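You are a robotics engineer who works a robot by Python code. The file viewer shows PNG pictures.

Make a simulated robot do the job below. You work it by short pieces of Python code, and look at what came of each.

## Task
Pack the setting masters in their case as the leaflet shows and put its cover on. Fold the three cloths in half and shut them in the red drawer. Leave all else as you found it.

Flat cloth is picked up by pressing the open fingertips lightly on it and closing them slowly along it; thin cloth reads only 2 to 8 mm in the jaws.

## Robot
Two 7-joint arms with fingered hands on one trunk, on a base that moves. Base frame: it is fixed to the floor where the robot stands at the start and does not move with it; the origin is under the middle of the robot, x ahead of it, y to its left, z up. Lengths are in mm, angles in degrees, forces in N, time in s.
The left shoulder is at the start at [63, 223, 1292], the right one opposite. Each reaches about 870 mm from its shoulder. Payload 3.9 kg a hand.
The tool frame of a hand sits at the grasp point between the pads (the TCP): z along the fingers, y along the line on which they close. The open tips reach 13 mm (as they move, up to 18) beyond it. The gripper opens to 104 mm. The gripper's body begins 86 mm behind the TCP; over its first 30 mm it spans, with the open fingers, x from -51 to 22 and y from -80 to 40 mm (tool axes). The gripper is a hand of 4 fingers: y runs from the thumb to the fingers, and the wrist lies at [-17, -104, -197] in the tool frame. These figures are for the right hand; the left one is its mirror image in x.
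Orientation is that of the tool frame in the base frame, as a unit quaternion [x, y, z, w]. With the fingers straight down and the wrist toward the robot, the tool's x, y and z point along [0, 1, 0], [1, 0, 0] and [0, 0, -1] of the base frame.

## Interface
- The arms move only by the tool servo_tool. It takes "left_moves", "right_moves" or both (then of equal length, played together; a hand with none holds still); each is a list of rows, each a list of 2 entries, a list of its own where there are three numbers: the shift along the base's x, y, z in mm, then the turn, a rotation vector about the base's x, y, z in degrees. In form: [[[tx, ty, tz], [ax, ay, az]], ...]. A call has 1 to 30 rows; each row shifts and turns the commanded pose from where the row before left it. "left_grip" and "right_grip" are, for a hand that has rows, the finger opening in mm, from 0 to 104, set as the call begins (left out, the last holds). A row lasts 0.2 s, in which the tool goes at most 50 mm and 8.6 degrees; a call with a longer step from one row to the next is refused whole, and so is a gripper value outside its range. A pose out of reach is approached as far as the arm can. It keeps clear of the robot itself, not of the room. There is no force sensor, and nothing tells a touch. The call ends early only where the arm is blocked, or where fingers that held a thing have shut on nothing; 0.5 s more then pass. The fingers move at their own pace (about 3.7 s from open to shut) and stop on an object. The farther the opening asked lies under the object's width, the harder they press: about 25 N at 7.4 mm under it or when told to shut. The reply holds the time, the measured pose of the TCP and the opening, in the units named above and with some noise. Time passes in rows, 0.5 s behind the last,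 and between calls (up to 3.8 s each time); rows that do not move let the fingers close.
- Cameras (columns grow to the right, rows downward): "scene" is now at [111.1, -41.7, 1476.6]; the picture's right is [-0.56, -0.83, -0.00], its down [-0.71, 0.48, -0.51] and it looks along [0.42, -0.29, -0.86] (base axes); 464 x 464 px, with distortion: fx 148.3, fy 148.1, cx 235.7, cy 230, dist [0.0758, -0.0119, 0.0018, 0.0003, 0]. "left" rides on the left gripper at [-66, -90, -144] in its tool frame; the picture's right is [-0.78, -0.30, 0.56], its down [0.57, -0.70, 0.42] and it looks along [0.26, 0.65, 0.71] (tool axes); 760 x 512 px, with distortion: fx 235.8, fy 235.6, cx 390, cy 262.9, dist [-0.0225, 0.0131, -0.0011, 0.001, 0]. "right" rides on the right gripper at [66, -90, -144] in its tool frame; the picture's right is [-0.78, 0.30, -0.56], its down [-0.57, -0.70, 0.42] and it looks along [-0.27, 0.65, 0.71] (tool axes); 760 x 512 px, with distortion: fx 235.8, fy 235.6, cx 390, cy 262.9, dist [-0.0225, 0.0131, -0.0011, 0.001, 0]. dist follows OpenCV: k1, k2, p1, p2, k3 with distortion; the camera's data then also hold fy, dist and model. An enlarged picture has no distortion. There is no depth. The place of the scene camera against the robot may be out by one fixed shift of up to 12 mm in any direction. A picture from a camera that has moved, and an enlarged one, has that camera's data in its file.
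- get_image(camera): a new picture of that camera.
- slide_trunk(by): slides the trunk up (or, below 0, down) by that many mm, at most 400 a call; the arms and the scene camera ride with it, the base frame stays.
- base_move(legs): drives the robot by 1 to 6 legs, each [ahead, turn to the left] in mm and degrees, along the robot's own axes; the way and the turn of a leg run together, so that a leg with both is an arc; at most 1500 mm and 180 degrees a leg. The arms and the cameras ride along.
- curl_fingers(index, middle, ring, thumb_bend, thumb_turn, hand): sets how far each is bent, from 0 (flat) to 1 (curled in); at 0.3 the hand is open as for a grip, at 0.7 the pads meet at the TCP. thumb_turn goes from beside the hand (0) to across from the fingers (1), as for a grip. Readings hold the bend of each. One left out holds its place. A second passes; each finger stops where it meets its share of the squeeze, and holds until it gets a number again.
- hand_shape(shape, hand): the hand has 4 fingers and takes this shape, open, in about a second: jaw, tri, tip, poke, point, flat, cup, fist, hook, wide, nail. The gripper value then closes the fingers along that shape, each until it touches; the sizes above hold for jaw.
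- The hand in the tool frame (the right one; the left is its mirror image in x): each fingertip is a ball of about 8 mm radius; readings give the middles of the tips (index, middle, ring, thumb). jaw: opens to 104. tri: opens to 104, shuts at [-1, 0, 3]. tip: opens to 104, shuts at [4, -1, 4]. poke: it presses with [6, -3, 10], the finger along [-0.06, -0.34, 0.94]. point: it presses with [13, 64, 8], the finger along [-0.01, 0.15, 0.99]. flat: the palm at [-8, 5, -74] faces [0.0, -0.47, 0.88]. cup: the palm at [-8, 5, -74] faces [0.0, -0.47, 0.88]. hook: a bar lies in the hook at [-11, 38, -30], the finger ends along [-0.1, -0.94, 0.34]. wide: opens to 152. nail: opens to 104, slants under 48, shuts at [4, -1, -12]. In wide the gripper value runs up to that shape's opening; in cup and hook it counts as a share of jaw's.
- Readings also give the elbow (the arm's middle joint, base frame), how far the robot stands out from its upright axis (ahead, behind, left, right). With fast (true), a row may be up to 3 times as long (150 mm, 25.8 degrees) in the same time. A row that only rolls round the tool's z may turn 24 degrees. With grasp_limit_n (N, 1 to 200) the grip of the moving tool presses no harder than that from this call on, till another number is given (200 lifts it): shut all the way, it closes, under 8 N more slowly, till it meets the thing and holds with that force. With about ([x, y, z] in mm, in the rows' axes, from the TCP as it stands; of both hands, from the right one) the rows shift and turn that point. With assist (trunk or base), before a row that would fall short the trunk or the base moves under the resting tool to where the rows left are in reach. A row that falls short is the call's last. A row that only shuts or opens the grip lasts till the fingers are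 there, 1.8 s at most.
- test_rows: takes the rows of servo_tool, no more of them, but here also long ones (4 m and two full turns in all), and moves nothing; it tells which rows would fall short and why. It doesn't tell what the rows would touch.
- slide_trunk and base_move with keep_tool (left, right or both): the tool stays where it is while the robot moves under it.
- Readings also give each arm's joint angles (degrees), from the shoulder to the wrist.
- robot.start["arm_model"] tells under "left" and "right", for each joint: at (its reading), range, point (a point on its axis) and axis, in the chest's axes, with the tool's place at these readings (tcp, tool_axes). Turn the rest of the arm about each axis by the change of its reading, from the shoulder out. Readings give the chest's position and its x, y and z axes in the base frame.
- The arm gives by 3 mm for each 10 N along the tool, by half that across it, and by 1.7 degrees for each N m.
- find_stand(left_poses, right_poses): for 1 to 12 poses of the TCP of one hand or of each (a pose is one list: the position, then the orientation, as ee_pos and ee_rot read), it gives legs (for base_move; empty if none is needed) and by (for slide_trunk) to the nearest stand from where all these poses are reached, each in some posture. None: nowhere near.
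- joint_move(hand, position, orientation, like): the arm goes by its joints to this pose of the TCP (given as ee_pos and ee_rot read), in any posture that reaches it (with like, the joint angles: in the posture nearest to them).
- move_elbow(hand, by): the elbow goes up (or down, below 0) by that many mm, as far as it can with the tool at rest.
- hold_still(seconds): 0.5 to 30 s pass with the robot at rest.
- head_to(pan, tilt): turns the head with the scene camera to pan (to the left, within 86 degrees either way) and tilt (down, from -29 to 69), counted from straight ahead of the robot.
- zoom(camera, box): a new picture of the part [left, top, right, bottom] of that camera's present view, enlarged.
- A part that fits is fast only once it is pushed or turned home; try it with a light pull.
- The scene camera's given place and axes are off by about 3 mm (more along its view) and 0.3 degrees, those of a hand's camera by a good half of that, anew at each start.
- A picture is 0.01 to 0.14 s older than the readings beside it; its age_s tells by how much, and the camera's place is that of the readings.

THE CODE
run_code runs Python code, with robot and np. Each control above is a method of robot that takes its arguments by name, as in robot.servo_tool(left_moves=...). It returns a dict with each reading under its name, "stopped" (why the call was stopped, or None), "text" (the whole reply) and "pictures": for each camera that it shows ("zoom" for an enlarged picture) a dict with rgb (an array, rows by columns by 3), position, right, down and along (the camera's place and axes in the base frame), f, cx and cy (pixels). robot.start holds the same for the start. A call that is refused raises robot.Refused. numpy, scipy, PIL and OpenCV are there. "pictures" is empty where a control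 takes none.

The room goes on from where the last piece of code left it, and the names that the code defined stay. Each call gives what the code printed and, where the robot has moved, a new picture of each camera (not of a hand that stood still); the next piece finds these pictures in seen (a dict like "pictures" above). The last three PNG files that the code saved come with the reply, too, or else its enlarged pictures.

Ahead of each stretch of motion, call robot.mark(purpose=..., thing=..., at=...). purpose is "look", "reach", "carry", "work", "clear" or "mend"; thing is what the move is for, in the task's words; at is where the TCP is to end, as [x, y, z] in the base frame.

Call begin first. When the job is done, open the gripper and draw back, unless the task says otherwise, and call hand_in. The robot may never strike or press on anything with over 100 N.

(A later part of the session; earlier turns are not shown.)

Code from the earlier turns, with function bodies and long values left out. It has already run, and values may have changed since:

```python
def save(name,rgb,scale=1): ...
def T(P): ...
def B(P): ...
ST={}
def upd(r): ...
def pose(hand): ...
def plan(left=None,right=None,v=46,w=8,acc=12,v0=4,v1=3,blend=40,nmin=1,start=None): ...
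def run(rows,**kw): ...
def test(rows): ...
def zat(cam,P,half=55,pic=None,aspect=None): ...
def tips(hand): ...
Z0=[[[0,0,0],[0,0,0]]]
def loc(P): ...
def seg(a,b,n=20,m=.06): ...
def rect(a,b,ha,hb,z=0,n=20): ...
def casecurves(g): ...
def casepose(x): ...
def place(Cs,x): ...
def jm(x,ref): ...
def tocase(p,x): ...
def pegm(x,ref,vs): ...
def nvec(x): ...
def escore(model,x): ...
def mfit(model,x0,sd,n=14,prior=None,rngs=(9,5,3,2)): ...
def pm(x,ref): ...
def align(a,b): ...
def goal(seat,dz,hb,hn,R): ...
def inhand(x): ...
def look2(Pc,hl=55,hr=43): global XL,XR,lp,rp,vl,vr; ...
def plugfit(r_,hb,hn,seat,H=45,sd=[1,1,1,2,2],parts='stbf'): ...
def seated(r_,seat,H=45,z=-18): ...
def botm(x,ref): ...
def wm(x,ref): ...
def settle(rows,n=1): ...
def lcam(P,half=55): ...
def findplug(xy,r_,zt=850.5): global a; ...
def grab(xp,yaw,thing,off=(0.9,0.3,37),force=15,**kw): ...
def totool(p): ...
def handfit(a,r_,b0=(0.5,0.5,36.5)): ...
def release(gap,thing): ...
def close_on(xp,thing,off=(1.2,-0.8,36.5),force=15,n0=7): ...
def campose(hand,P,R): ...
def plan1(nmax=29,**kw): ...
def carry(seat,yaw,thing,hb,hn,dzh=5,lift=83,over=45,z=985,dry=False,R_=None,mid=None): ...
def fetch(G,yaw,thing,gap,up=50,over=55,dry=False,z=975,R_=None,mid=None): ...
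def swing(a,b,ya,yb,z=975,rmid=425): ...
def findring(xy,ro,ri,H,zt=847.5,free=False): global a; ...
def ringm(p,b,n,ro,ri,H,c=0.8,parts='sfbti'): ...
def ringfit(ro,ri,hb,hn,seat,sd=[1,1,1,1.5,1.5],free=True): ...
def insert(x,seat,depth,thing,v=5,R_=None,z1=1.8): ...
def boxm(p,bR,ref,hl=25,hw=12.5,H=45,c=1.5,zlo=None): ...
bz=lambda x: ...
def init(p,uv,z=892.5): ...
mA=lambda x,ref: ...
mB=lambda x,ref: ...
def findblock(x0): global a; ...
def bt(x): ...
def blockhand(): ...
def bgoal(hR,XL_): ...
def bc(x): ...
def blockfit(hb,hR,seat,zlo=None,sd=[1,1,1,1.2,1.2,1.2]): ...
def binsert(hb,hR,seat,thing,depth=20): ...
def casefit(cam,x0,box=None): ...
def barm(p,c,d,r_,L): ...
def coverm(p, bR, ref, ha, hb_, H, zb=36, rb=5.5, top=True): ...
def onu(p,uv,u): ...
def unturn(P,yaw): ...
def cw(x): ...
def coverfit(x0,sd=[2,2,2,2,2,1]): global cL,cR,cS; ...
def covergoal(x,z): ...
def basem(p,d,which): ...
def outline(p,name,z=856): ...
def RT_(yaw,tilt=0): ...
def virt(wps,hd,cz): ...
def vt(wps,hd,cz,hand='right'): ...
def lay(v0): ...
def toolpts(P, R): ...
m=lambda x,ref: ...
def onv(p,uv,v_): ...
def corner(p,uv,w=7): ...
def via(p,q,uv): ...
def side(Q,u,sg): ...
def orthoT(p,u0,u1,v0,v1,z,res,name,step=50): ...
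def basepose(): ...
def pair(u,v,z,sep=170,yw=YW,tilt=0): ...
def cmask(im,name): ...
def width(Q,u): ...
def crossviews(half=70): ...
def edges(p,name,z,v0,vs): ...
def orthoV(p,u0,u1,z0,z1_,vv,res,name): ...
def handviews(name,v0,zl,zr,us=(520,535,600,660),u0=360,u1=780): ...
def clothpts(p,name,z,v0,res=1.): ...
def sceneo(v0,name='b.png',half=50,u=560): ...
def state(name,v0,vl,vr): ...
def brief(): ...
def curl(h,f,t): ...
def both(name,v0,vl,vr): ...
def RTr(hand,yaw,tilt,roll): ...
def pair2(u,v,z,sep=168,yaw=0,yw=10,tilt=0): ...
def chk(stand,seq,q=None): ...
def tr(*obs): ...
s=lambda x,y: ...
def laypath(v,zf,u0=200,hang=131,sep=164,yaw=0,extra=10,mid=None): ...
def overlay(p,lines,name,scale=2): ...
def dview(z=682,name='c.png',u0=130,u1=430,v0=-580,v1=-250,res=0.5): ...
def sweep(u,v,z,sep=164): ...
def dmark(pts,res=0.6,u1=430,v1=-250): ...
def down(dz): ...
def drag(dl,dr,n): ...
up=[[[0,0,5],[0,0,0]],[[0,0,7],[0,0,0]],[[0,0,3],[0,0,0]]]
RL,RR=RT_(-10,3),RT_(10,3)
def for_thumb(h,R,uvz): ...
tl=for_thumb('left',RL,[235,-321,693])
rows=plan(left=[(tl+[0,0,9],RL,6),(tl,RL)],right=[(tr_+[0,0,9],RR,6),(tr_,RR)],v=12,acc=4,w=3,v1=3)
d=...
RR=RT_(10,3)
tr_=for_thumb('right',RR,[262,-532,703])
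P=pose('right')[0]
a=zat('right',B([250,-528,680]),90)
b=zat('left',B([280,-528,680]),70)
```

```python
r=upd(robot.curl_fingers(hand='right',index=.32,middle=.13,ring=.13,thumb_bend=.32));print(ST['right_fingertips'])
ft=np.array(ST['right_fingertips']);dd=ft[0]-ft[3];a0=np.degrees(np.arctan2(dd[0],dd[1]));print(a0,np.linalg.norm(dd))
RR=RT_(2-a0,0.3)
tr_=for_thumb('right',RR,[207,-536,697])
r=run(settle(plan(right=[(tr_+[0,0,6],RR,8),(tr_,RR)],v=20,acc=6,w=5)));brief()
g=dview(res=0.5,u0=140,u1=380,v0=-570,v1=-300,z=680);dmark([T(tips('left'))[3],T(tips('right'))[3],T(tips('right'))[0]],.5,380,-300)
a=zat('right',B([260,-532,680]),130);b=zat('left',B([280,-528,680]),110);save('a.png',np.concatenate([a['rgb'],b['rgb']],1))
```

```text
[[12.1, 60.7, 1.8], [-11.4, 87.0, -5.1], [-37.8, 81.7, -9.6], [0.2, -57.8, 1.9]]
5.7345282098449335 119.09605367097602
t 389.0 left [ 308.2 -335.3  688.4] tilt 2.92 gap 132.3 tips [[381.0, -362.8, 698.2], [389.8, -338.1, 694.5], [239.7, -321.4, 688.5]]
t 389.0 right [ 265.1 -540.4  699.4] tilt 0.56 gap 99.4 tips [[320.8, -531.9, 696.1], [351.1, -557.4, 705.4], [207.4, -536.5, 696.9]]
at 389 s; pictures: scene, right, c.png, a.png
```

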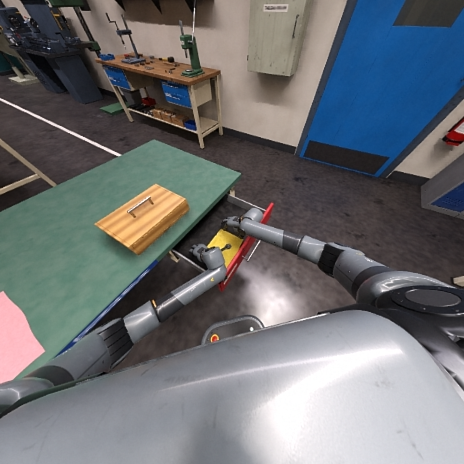

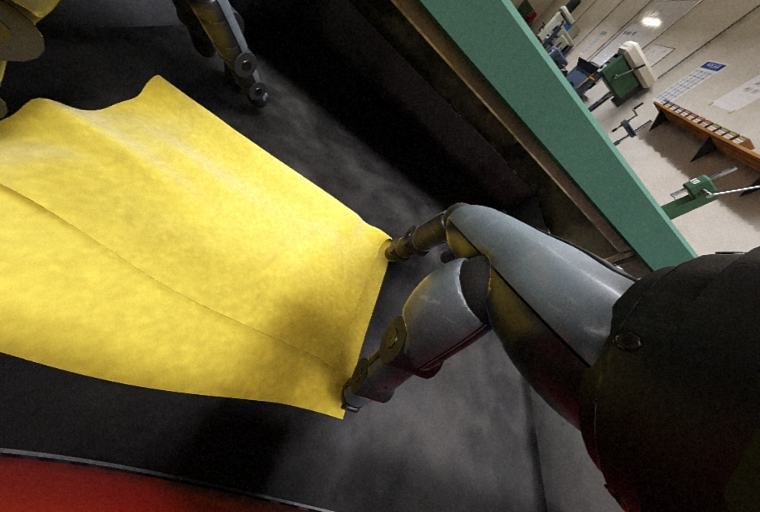

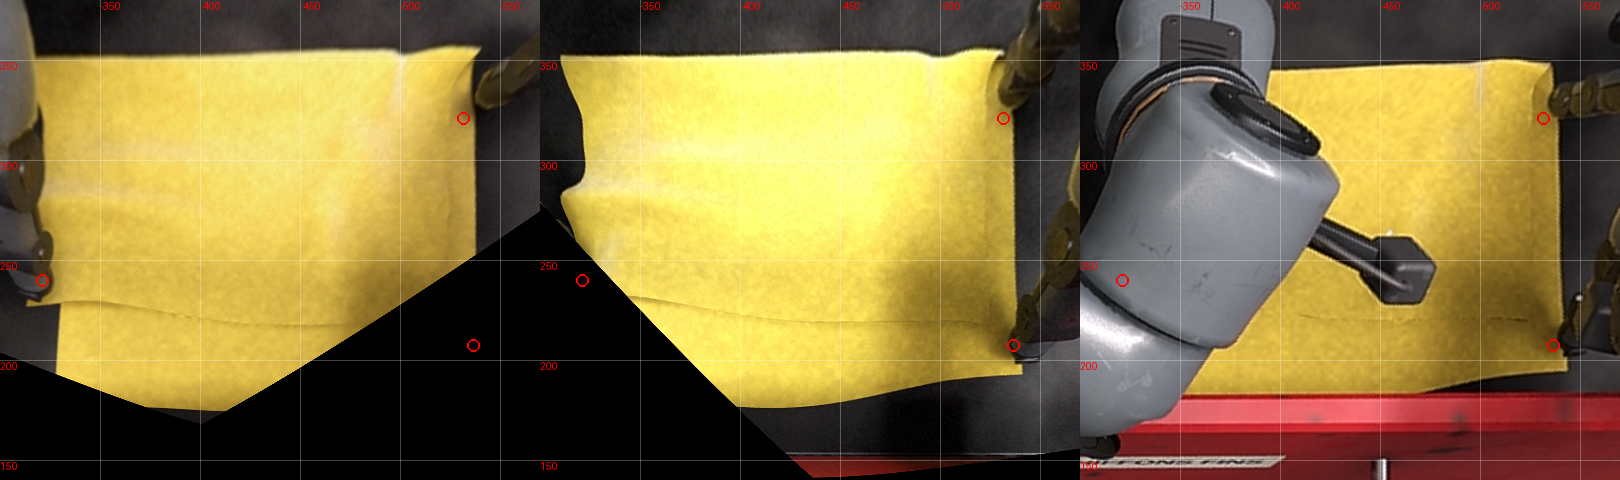

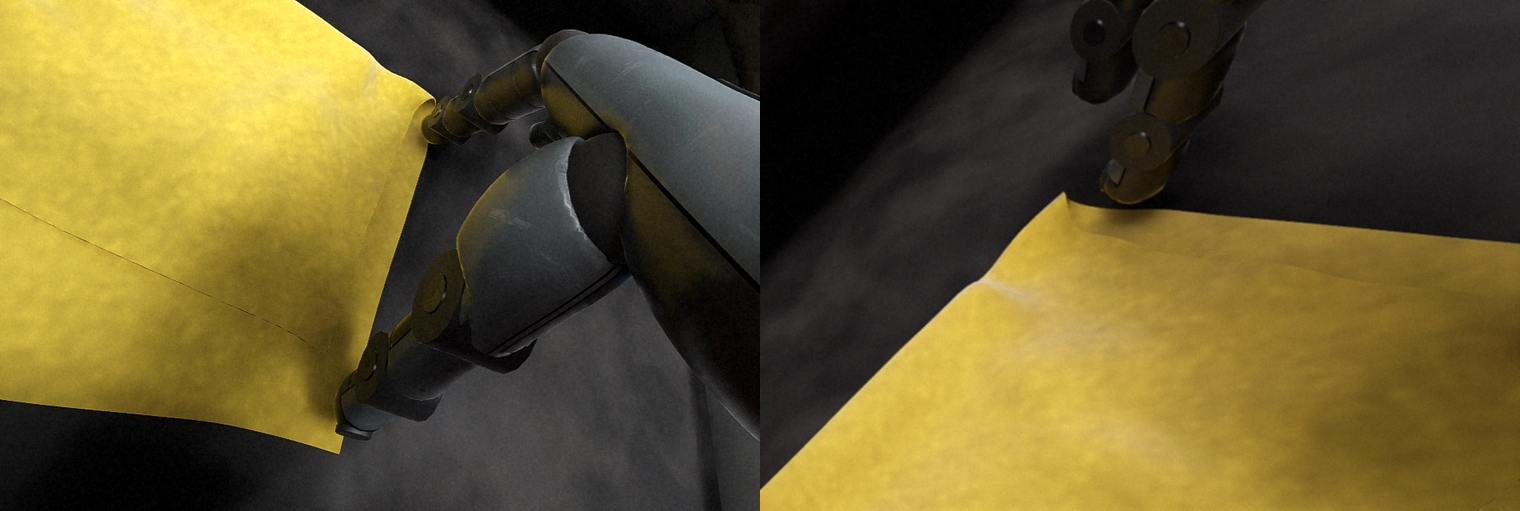

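```python
ax=B([0,1,0])*0.25
cz={'right':pose('right')[0][2]-11.5}
r=run({'right_moves':[[B([-3,.5,-3]).tolist(),ax.tolist()],[B([-2,.5,-3.5]).tolist(),ax.tolist()],[[0,0,-3],[0,0,0]],[[0,0,-2],[0,0,0]]]});print(pose('right')[0][2]-cz['right']);brief()
robot.mark(purpose='work',thing='yellow cloth',at=B([272,-338,688]).tolist())
r=drag((-22,-1.5),(0,0),5);brief()
g=dview(res=0.5,u0=140,u1=380,v0=-570,v1=-300,z=680);dmark([T(tips('left'))[3],T(tips('right'))[3],T(tips('right'))[0]],.5,380,-300)
```

```text
2.800000000000068
t 390.0 left [ 307.9 -335.   688.6] tilt 3.00 gap 132.3 tips [[380.6, -362.4, 698.5], [389.4, -337.8, 694.9], [239.3, -321.0, 688.6]]
t 390.0 right [ 260.9 -539.3  690.7] tilt 0.16 gap 99.9 tips [[316.6, -531.2, 687.1], [346.8, -557.0, 696.0], [201.6, -535.0, 688.4]]
t 391.4 left [ 285.9 -336.1  688.8] tilt 2.92 gap 131.5 tips [[358.6, -363.5, 698.6], [367.4, -338.9, 694.9], [218.2, -321.7, 688.5]]
t 391.4 right [ 261.2 -539.3  690.6] tilt 0.16 gap 100.2 tips [[316.9, -531.2, 687.0], [347.1, -556.9, 695.9], [202.3, -534.7, 689.3]]
at 391 s; pictures: scene, right, left, c.png
```

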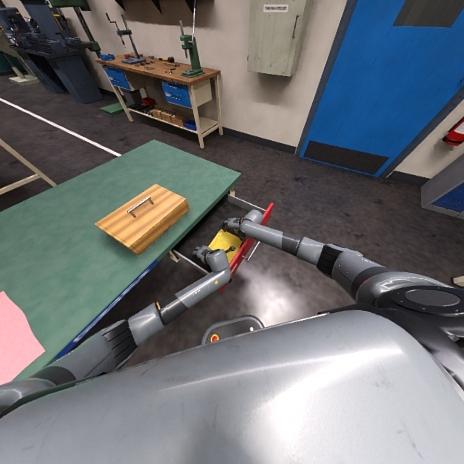

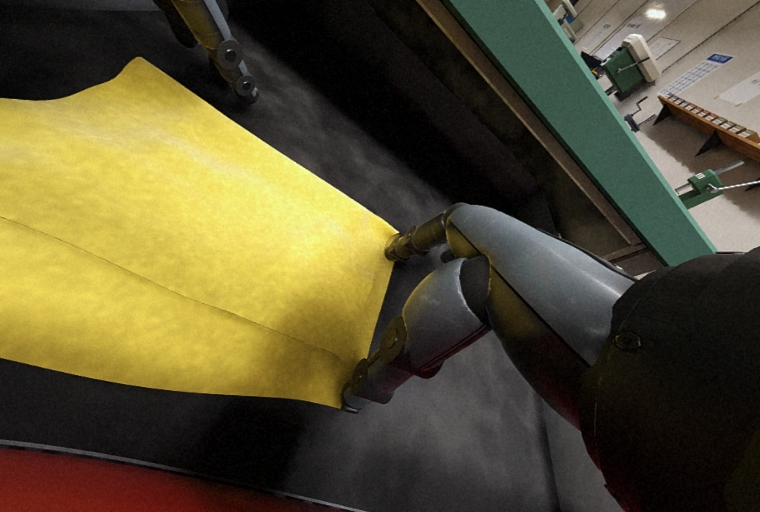

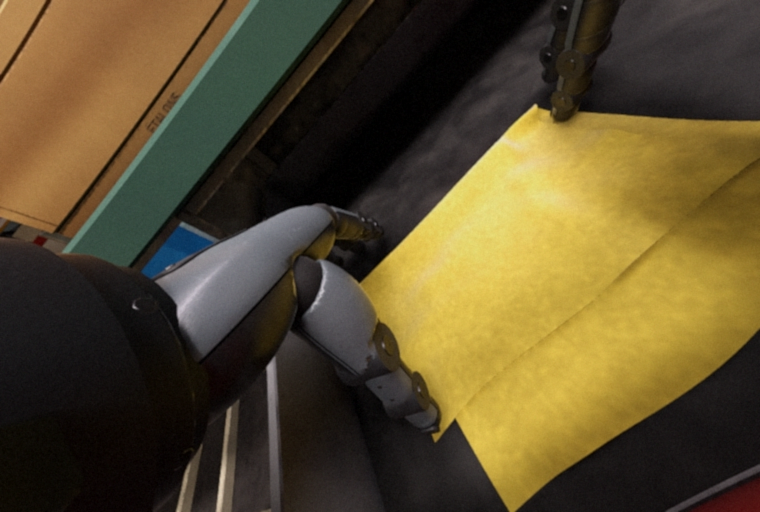

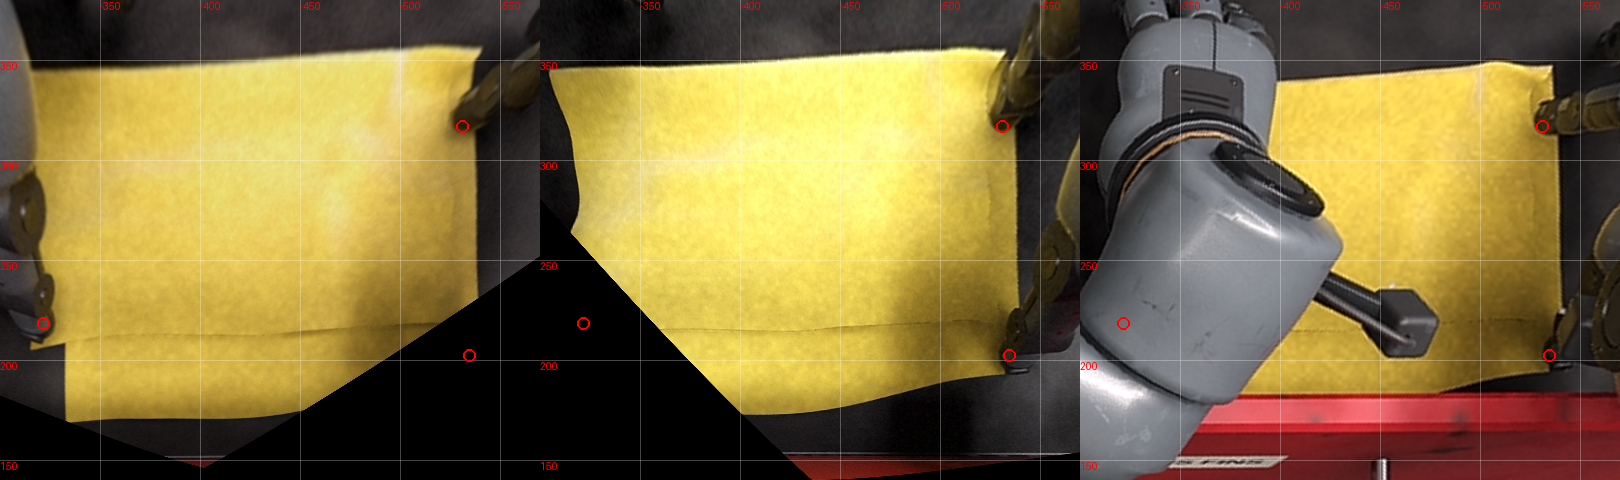

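```python
robot.mark(purpose='work',thing='yellow cloth',at=B([289,-539,690]).tolist())
r=drag((-3,-1.5),(29,0),6);brief()
g=dview(res=0.5,u0=150,u1=410,v0=-570,v1=-300,z=680);dmark([T(tips('left'))[3],T(tips('right'))[3],T(tips('right'))[0]],.5,410,-300)
```

```text
t 392.9 left [ 283.1 -337.5  688.7] tilt 2.92 gap 131.5 tips [[355.9, -365.0, 698.5], [364.7, -340.3, 694.8], [215.4, -323.1, 688.4]]
t 392.9 right [ 289.6 -539.2  690.6] tilt 0.16 gap 100.2 tips [[345.3, -531.0, 687.0], [375.6, -556.7, 695.9], [230.7, -534.6, 689.3]]
at 393 s; pictures: scene, right, c.png
```

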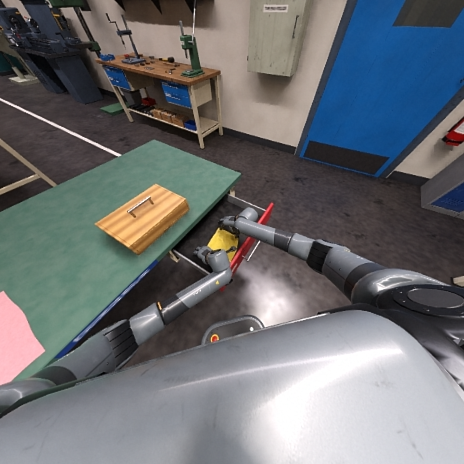

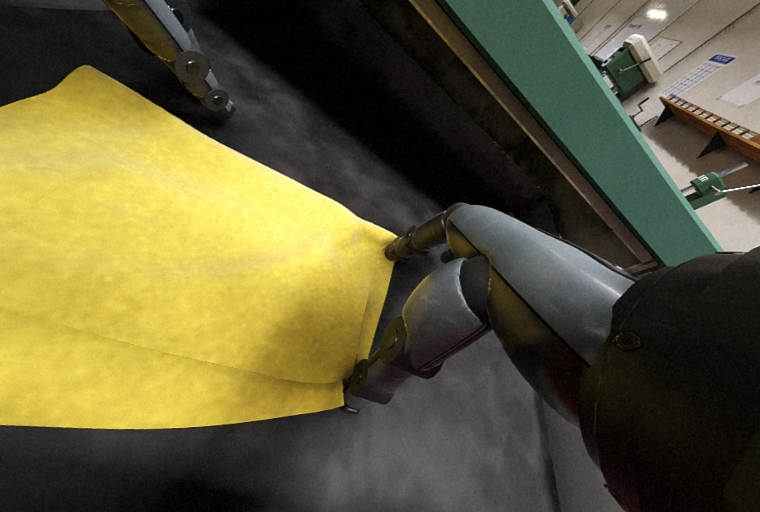

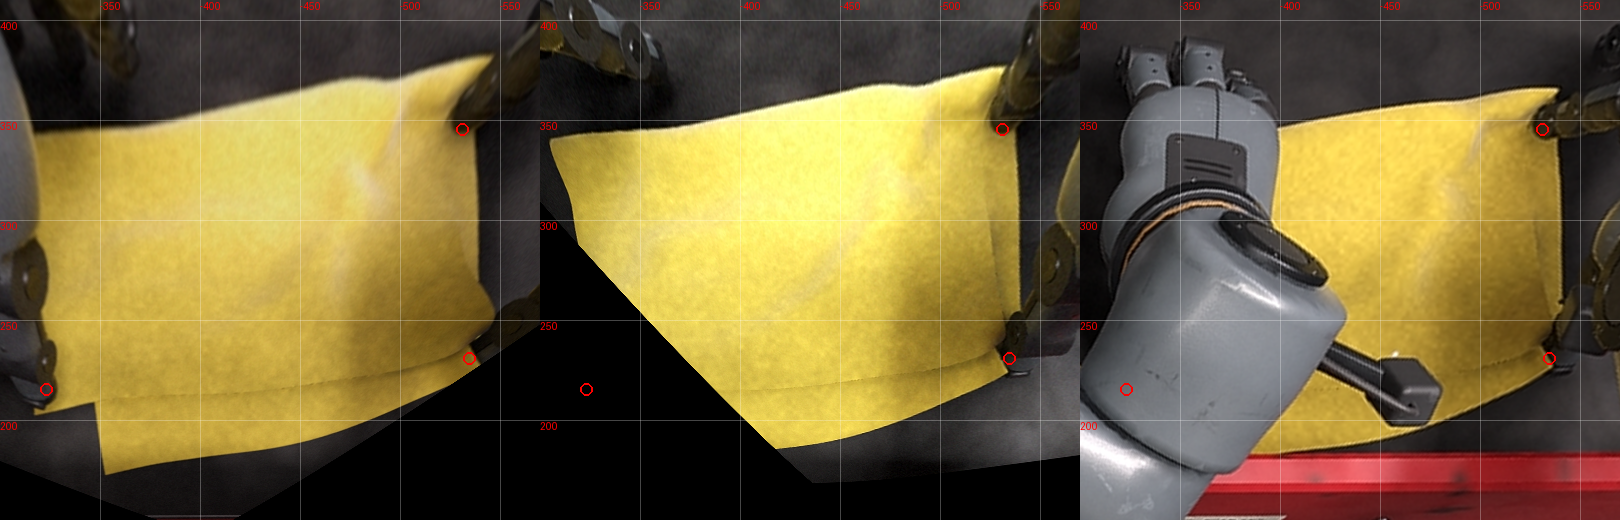

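```python
robot.mark(purpose='mend',thing='yellow cloth',at=B([292,-508,705]).tolist())
RL,RR=RT_(-12,3),RT_(10,5)
tl=for_thumb('left',RL,[190,-365,703]);tr_=for_thumb('right',RR,[238,-516,708])
PL,PR=pose('left')[0],pose('right')[0]
rows=plan(left=[(PL+[0,0,17],pose('left')[1],8),(tl,RL)],right=[(PR+[0,0,26],pose('right')[1],10),(tr_,RR)],v=14,acc=5,w=4)
r=run(settle(rows));brief()
def dv(u0=150,u1=410,v0=-580,v1=-290):
    g=dview(res=0.5,u0=u0,u1=u1,v0=v0,v1=v1,z=680);dmark([T(tips('left'))[3],T(tips('right'))[3]],.5,u1,v1);return g
g=dv()
```

```text
t 395.1 left [ 257.3 -382.1  701.7] tilt 3.40 gap 130.7 tips [[329.2, -411.6, 712.1], [338.7, -387.2, 708.5], [190.7, -365.9, 699.0]]
t 395.1 right [ 295.4 -506.3  711.1] tilt 4.79 gap 99.6 tips [[347.5, -484.6, 711.8], [382.3, -502.1, 723.5], [238.8, -516.7, 704.0]]
at 395 s; pictures: scene, right, left, c.png
```

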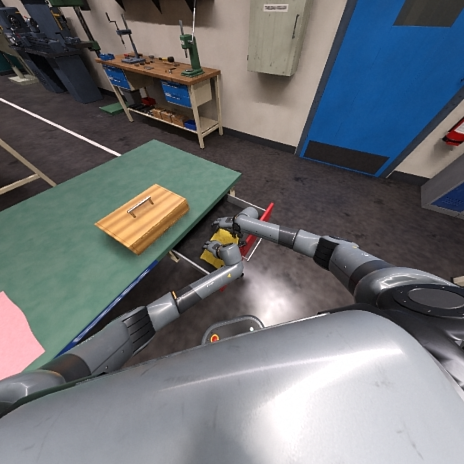

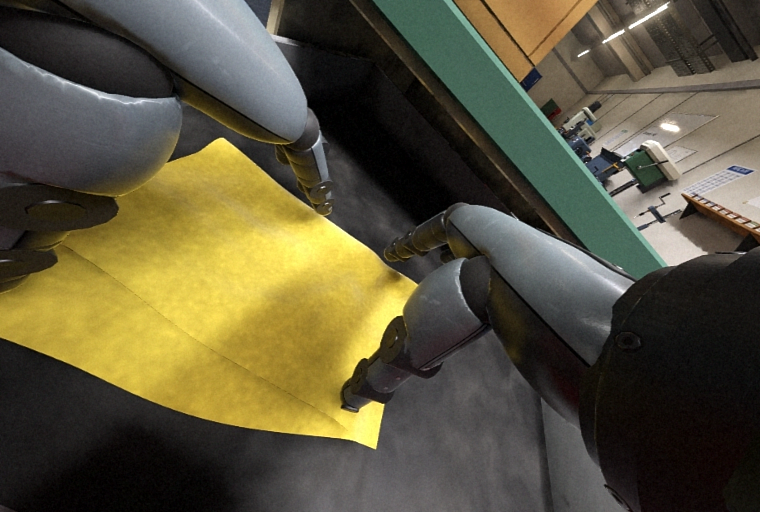

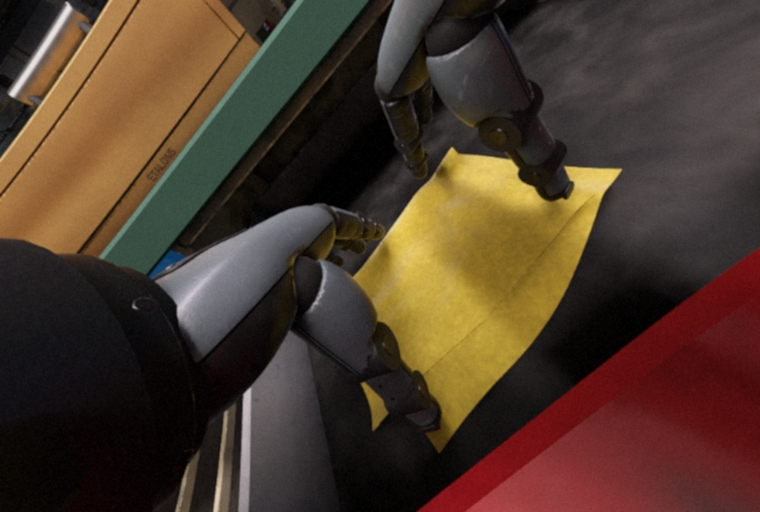

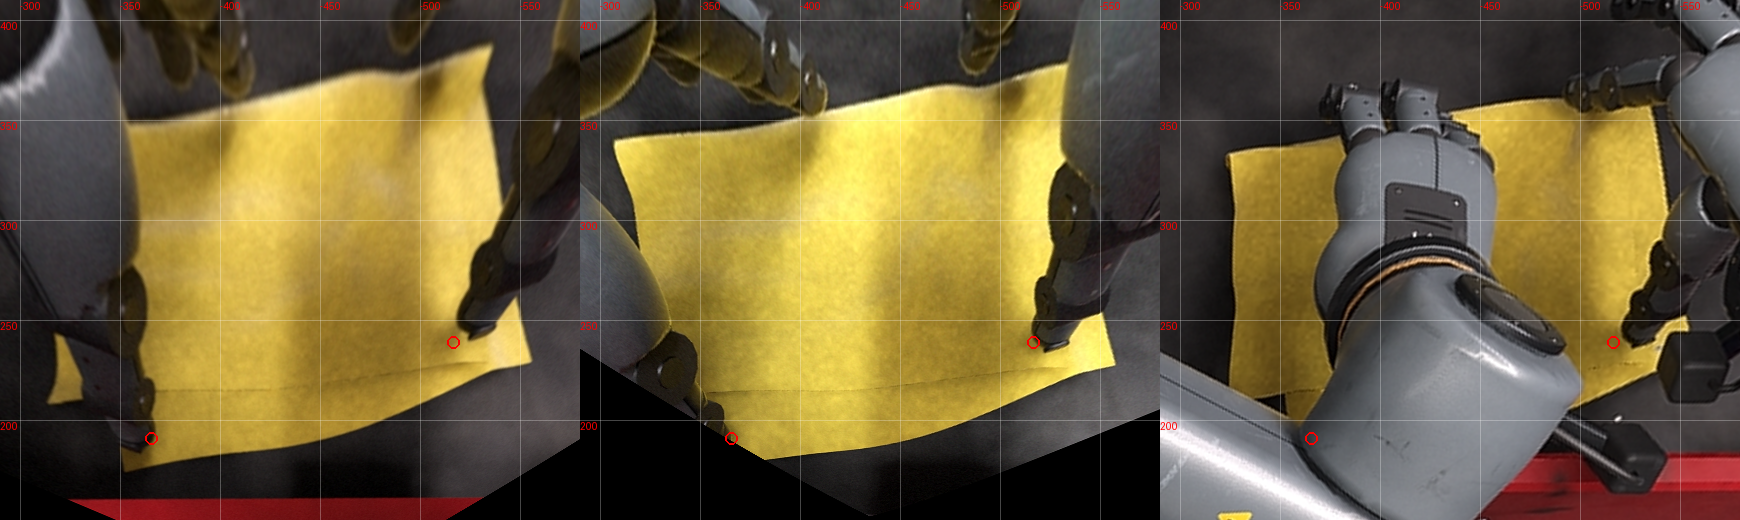

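```python
cl=pose('left')[0]+pose('left')[1]@[-66,-90,-144];cr=pose('right')[0]+pose('right')[1]@[66,-90,-144];print(T(cl),T(cr),np.linalg.norm(cl-cr))
dl=[-3,-4,-3.5,-2,-1];dr=[-5,-5,-3.5,-2,-1]
rows={'left_moves':[[[0,0,z],[0,0,0]] for z in dl],'right_moves':[[B([0,-1.5 if i<2 else 0,z]).tolist(),[0,0,0]] for i,z in enumerate(dr)]}
cz={'left':pose('left')[0][2]+sum(dl),'right':pose('right')[0][2]+sum(dr)}
r=run(rows);print({h:pose(h)[0][2]-cz[h] for h in cz})
robot.mark(purpose='work',thing='yellow cloth',at=B([298,-535,696]).tolist())
r=drag((0,0),(2,-26),6);brief()
g=dv()
```

```text
[ 147.6 -427.5  839.8] [ 183.4 -458.7  846.7] 47.977011881114954
{'left': np.float64(1.2999999999999545), 'right': np.float64(1.5)}
t 398.0 left [ 257.  -382.4  689.5] tilt 3.07 gap 131.2 tips [[328.9, -411.9, 699.4], [338.4, -387.5, 695.9], [189.5, -366.4, 687.9]]
t 398.0 right [ 298.5 -534.6  696.5] tilt 4.33 gap 100.2 tips [[350.6, -513.1, 696.8], [385.5, -530.8, 708.2], [240.0, -543.4, 691.0]]
at 398 s; pictures: scene, right, left, c.png
```

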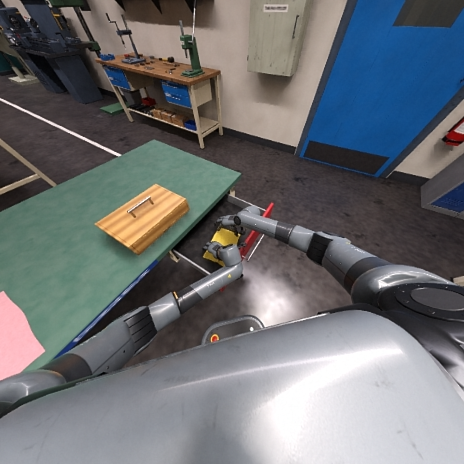

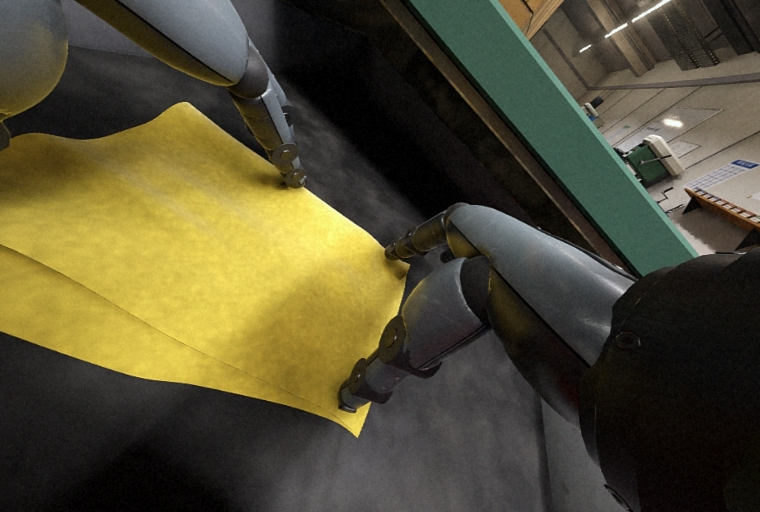

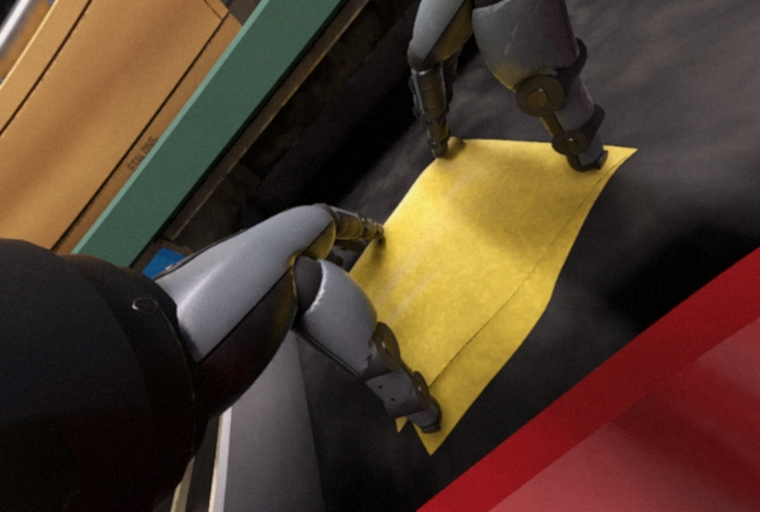

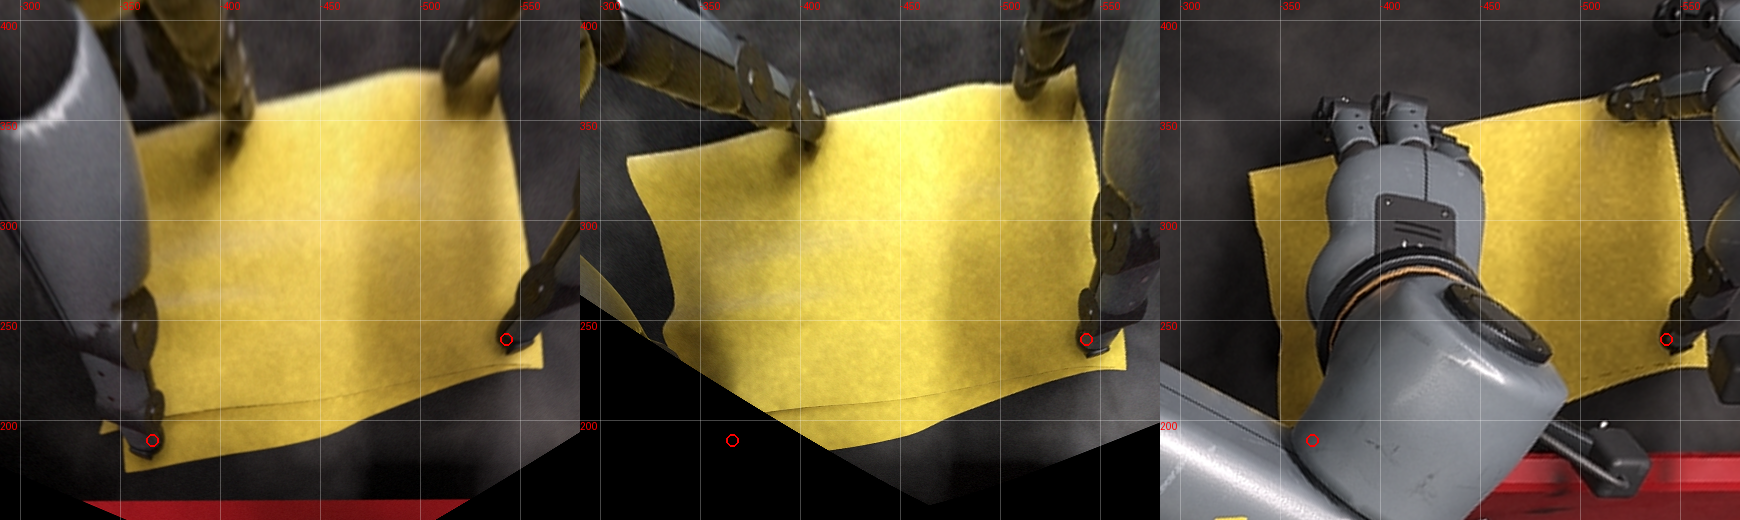

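```python
robot.mark(purpose='work',thing='yellow cloth',at=B([299,-541,696]).tolist())
rows={'left_moves':Z0*2+[[[0,0,5],[0,0,0]],[[0,0,10],[0,0,0]]],'right_moves':[[B([.3,-3,0]).tolist(),[0,0,0]]]*2+[[[0,0,5],[0,0,0]],[[0,0,10],[0,0,0]]]}
r=run(rows)
robot.mark(purpose='clear',thing='yellow cloth',at=B([260,-520,800]).tolist())
L1,R1=pair2(268,-440,790,180,-4)
rows=plan(left=[(pose('left')[0]+[0,0,30],pose('left')[1],20),L1],right=[(pose('right')[0]+[0,0,25],pose('right')[1],20),R1],v=26,acc=7,v0=10)
r=run(settle(rows),left_grip=100,right_grip=100);brief()
g=dview(res=0.5,u0=150,u1=410,v0=-590,v1=-300,z=680)
```

```text
t 401.2 left [ 274.9 -350.2  790.3] tilt 0.23 gap 99.9 tips [[326.5, -375.0, 787.4], [333.2, -353.7, 786.1], [218.8, -337.0, 787.6]]
t 401.2 right [ 261.7 -530.5  789.4] tilt 0.02 gap 94.8 tips [[315.1, -512.9, 785.7], [319.8, -535.5, 784.9], [203.8, -536.0, 787.2]]
at 401 s; pictures: scene, right, left, c.png
```

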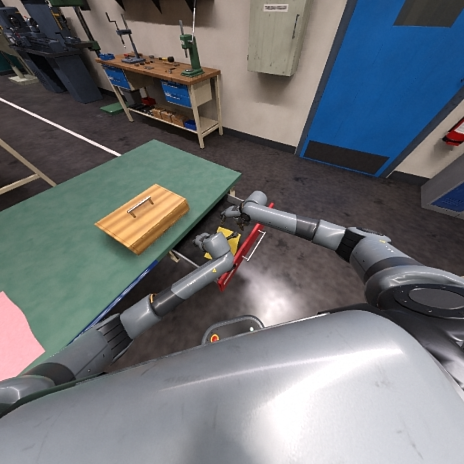

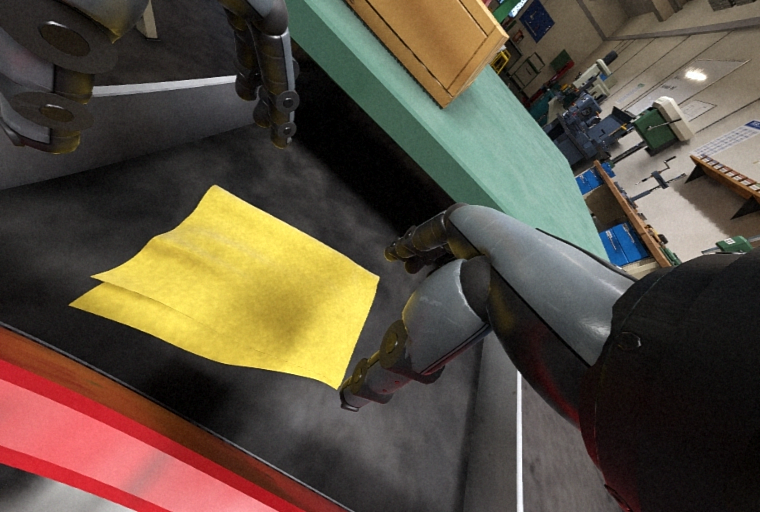

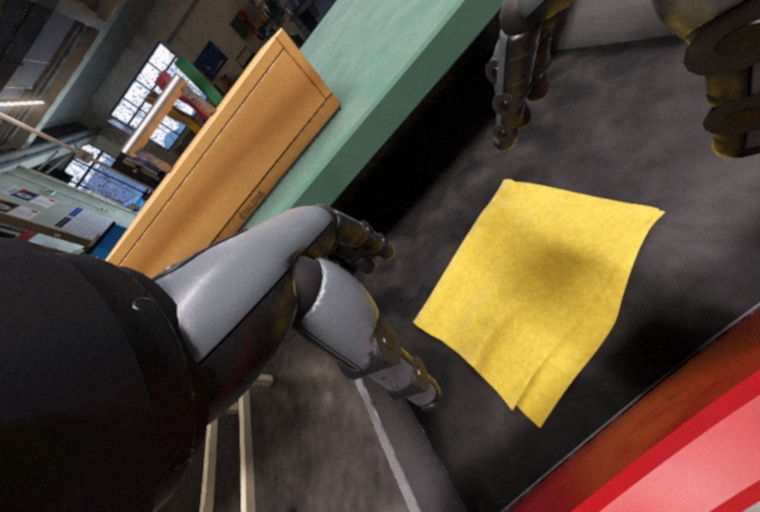

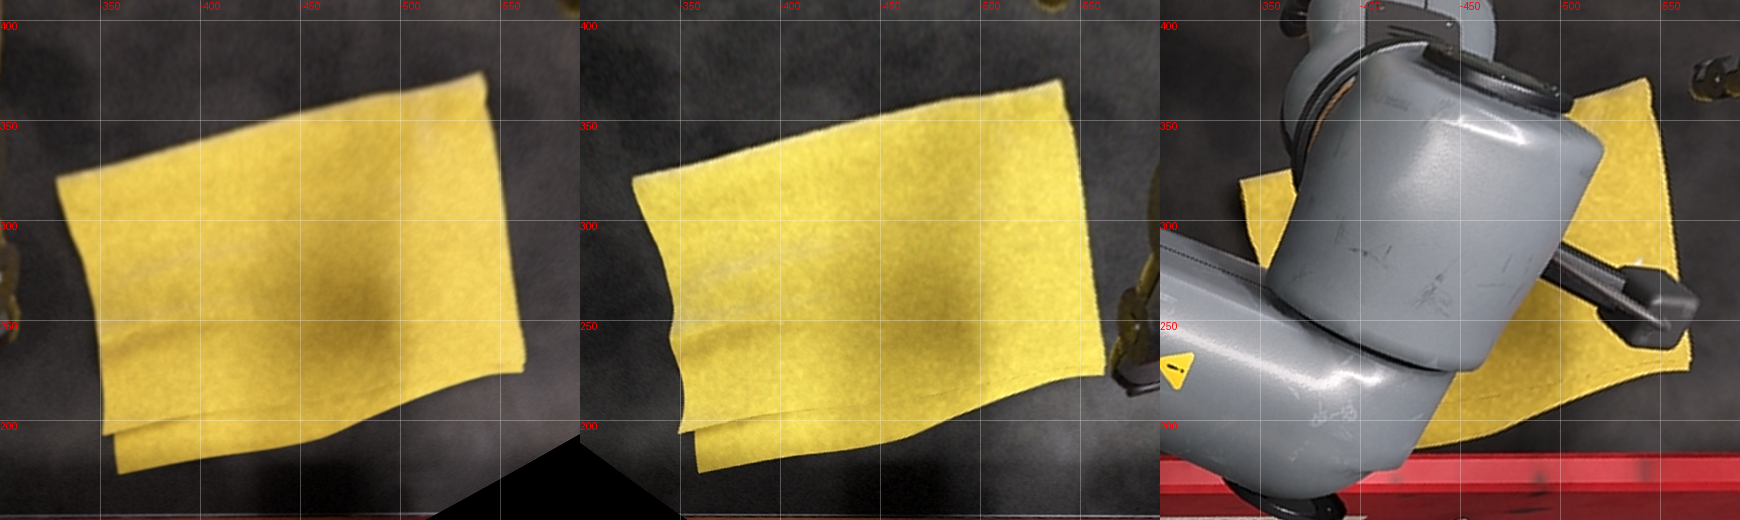

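```python
L1,R1=pair2(260,-425,895,170,-18);L2,R2=pair2(275,-404,1000,160,-50)
robot.mark(purpose='reach',thing='pink cloth',at=B([620,180,863]).tolist())
rows=plan(left=[(*L1,40),L2],right=[(*R1,40),R2],v=40,acc=10,w=7.5);test(rows);r=run(rows)
r=upd(robot.base_move(legs=[[0,68],[100,0]]));brief();print(basepose())
zs=sceneo(257,'b.png',half=55,u=594)
gl,gr=handviews('pink',257,851,851,u0=400,u1=800)
for nm,p,z in (('L',gl,851),('R',gr,851),('S',zs,856)):
    print(nm,edges(p,'pink',z,257,(175,200,257,315,340)));Q=clothpts(p,'pink',z,257);print({u:width(Q,u) for u in(520,560,600,640)})
```

```text
11 rows: every row is in reach
left fingertips at the last pose, as now bent (base frame): [[409.0, -353.0, 997.0], [428.0, -339.0, 996.0], [447.0, -324.0, 1000.0], [347.0, -255.0, 999.0]]
right fingertips at the last pose, as now bent (base frame): [[330.0, -437.0, 997.0], [321.0, -458.0, 997.0], [308.0, -479.0, 1001.0], [227.0, -388.0, 999.0]]
t 408.2 left [468.7 260.1 998.7] tilt -0.36 gap 99.9 tips [[525.6, 254.6, 995.3], [524.5, 276.9, 993.8], [411.4, 252.9, 996.6]]
t 408.2 right [513.1 107.1 998.9] tilt -0.10 gap 94.8 tips [[556.8, 142.7, 994.9], [569.2, 123.2, 994.4], [461.1, 81.3, 996.8]]
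[10.7  1.  21. ]
L {175: (440, 737), 200: (442, 739), 257: (441, 745), 315: (464, 741), 340: (492, 739)}
{520: (343.0, 158.0), 560: (367.0, 153.0), 600: (364.0, 149.0), 640: (359.0, 150.0)}
R {175: (443, 714), 200: (445, 740), 257: (445, 746), 315: (449, 742), 340: (449, 741)}
{520: (364.0, 159.0), 560: (363.0, 154.0), 600: (361.0, 150.0), 640: (356.0, 150.0)}
S {175: (440, 687), 200: (442, 727), 257: (442, 746), 315: (445, 743), 340: (444, 741)}
{520: (364.0, 158.0), 560: (343.0, 153.0), 600: (355.0, 149.0), 640: (329.0, 150.0)}
at 408 s; pictures: scene, right, left, b.png, c.png
```

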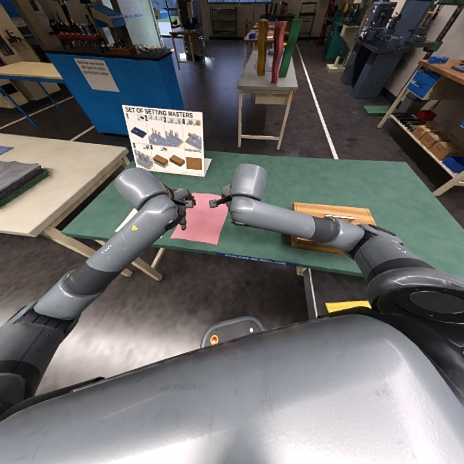

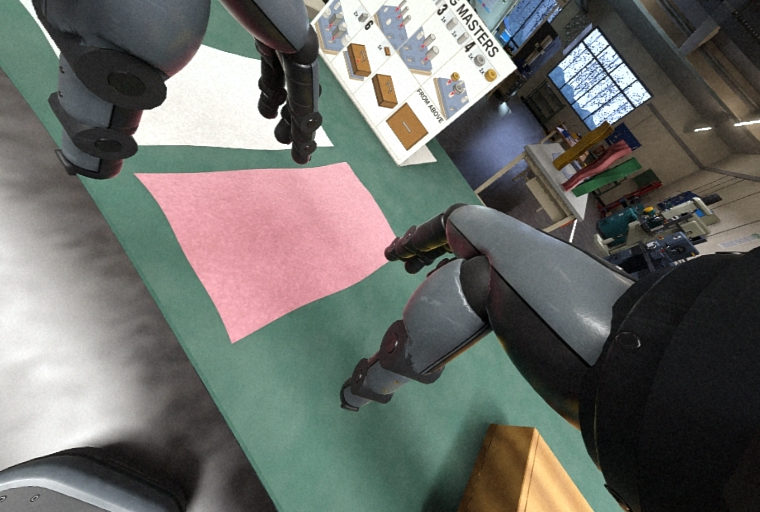

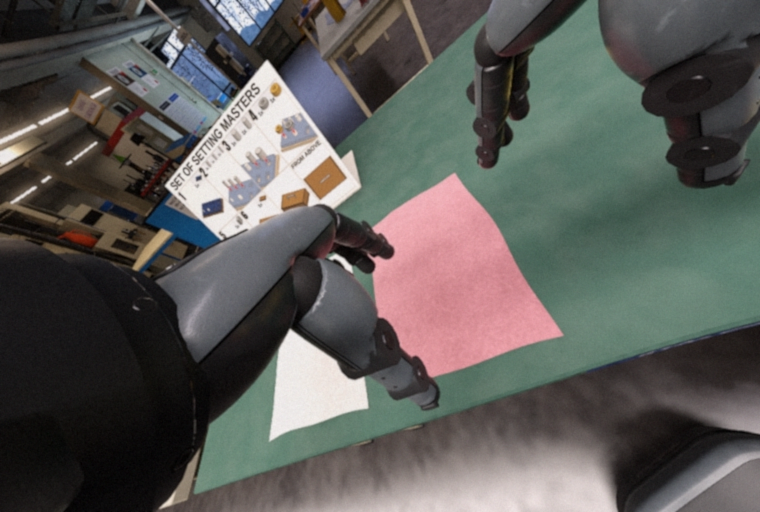

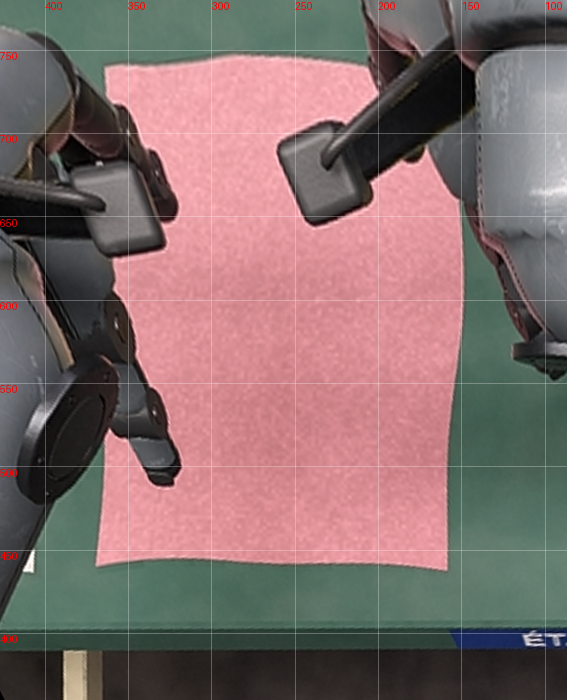

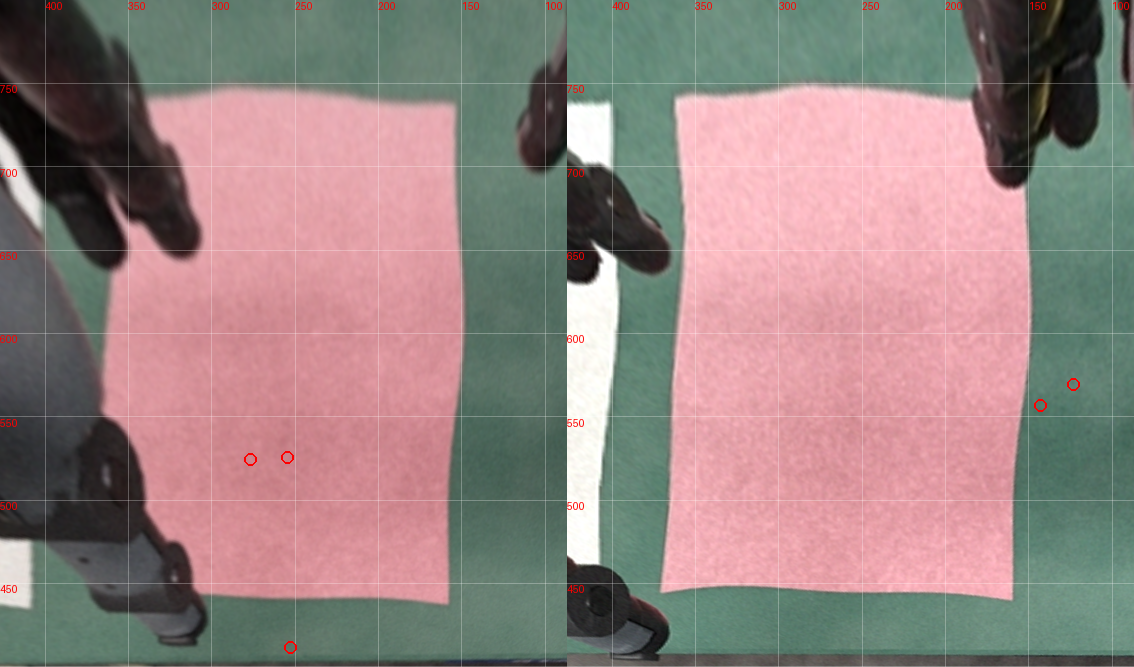

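```python
RL,RR=RTr('left',-10,2,1.5),RTr('right',10,2,1.5)
rows=plan(left=[(B([600,335,925]),RL,40),(B([616.5,339,878]),RL)],right=[(B([603,172,925]),RR,40),(B([615.5,179,879]),RR)],v=36,acc=9,w=7);test(rows)
r=run(settle(rows))
def both(name,v0,vl,vr):
    brief();gl,gr=handviews(name,v0,851,851,u0=400,u1=800);zs=sceneo(v0,'b.png',half=55,u=594)
    for nm,p,z in (('L',gl,851),('R',gr,851),('S',zs,856)): print(nm,edges(p,name,z,v0,(vr,vr+25,v0,vl-25,vl)))
    print(ST['left_bend'],ST['right_bend'])
    a=zat('right',pose('left')[0],100);b=zat('left',pose('right')[0],100);save('a.png',np.concatenate([a['rgb'],b['rgb']],1));return gl,gr,zs
g0=both('pink',257,342,175)
```

```text
10 rows: every row is in reach
left fingertips at the last pose, as now bent (base frame): [[616.0, 410.0, 878.0], [618.0, 433.0, 878.0], [619.0, 457.0, 882.0], [502.0, 425.0, 875.0]]
right fingertips at the last pose, as now bent (base frame): [[630.0, 294.0, 878.0], [640.0, 273.0, 879.0], [647.0, 250.0, 884.0], [527.0, 247.0, 876.0]]
t 410.6 left [614.7 337.5 878.7] tilt 2.17 gap 99.9 tips [[667.9, 316.2, 877.4], [673.1, 337.9, 876.6], [557.9, 346.9, 874.0]]
t 410.6 right [613.8 178.1 879.5] tilt 2.19 gap 94.8 tips [[666.0, 199.4, 877.5], [672.3, 177.1, 877.5], [556.7, 168.4, 875.1]]
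L {175: (529, 738), 200: (513, 739), 257: (478, 746), 317: (486, 742), 342: (495, 697)}
R {175: (494, 695), 200: (485, 743), 257: (473, 750), 317: (507, 747), 342: (523, 705)}
S {175: (439, 537), 200: (441, 537), 257: (442, 607), 317: (445, 742), 342: (444, 741)}
[0.33, 0.31, 0.31, 0.34, 0.98] [0.33, 0.31, 0.31, 0.35, 0.98]
at 411 s; pictures: scene, right, left, c.png, b.png, a.png
```

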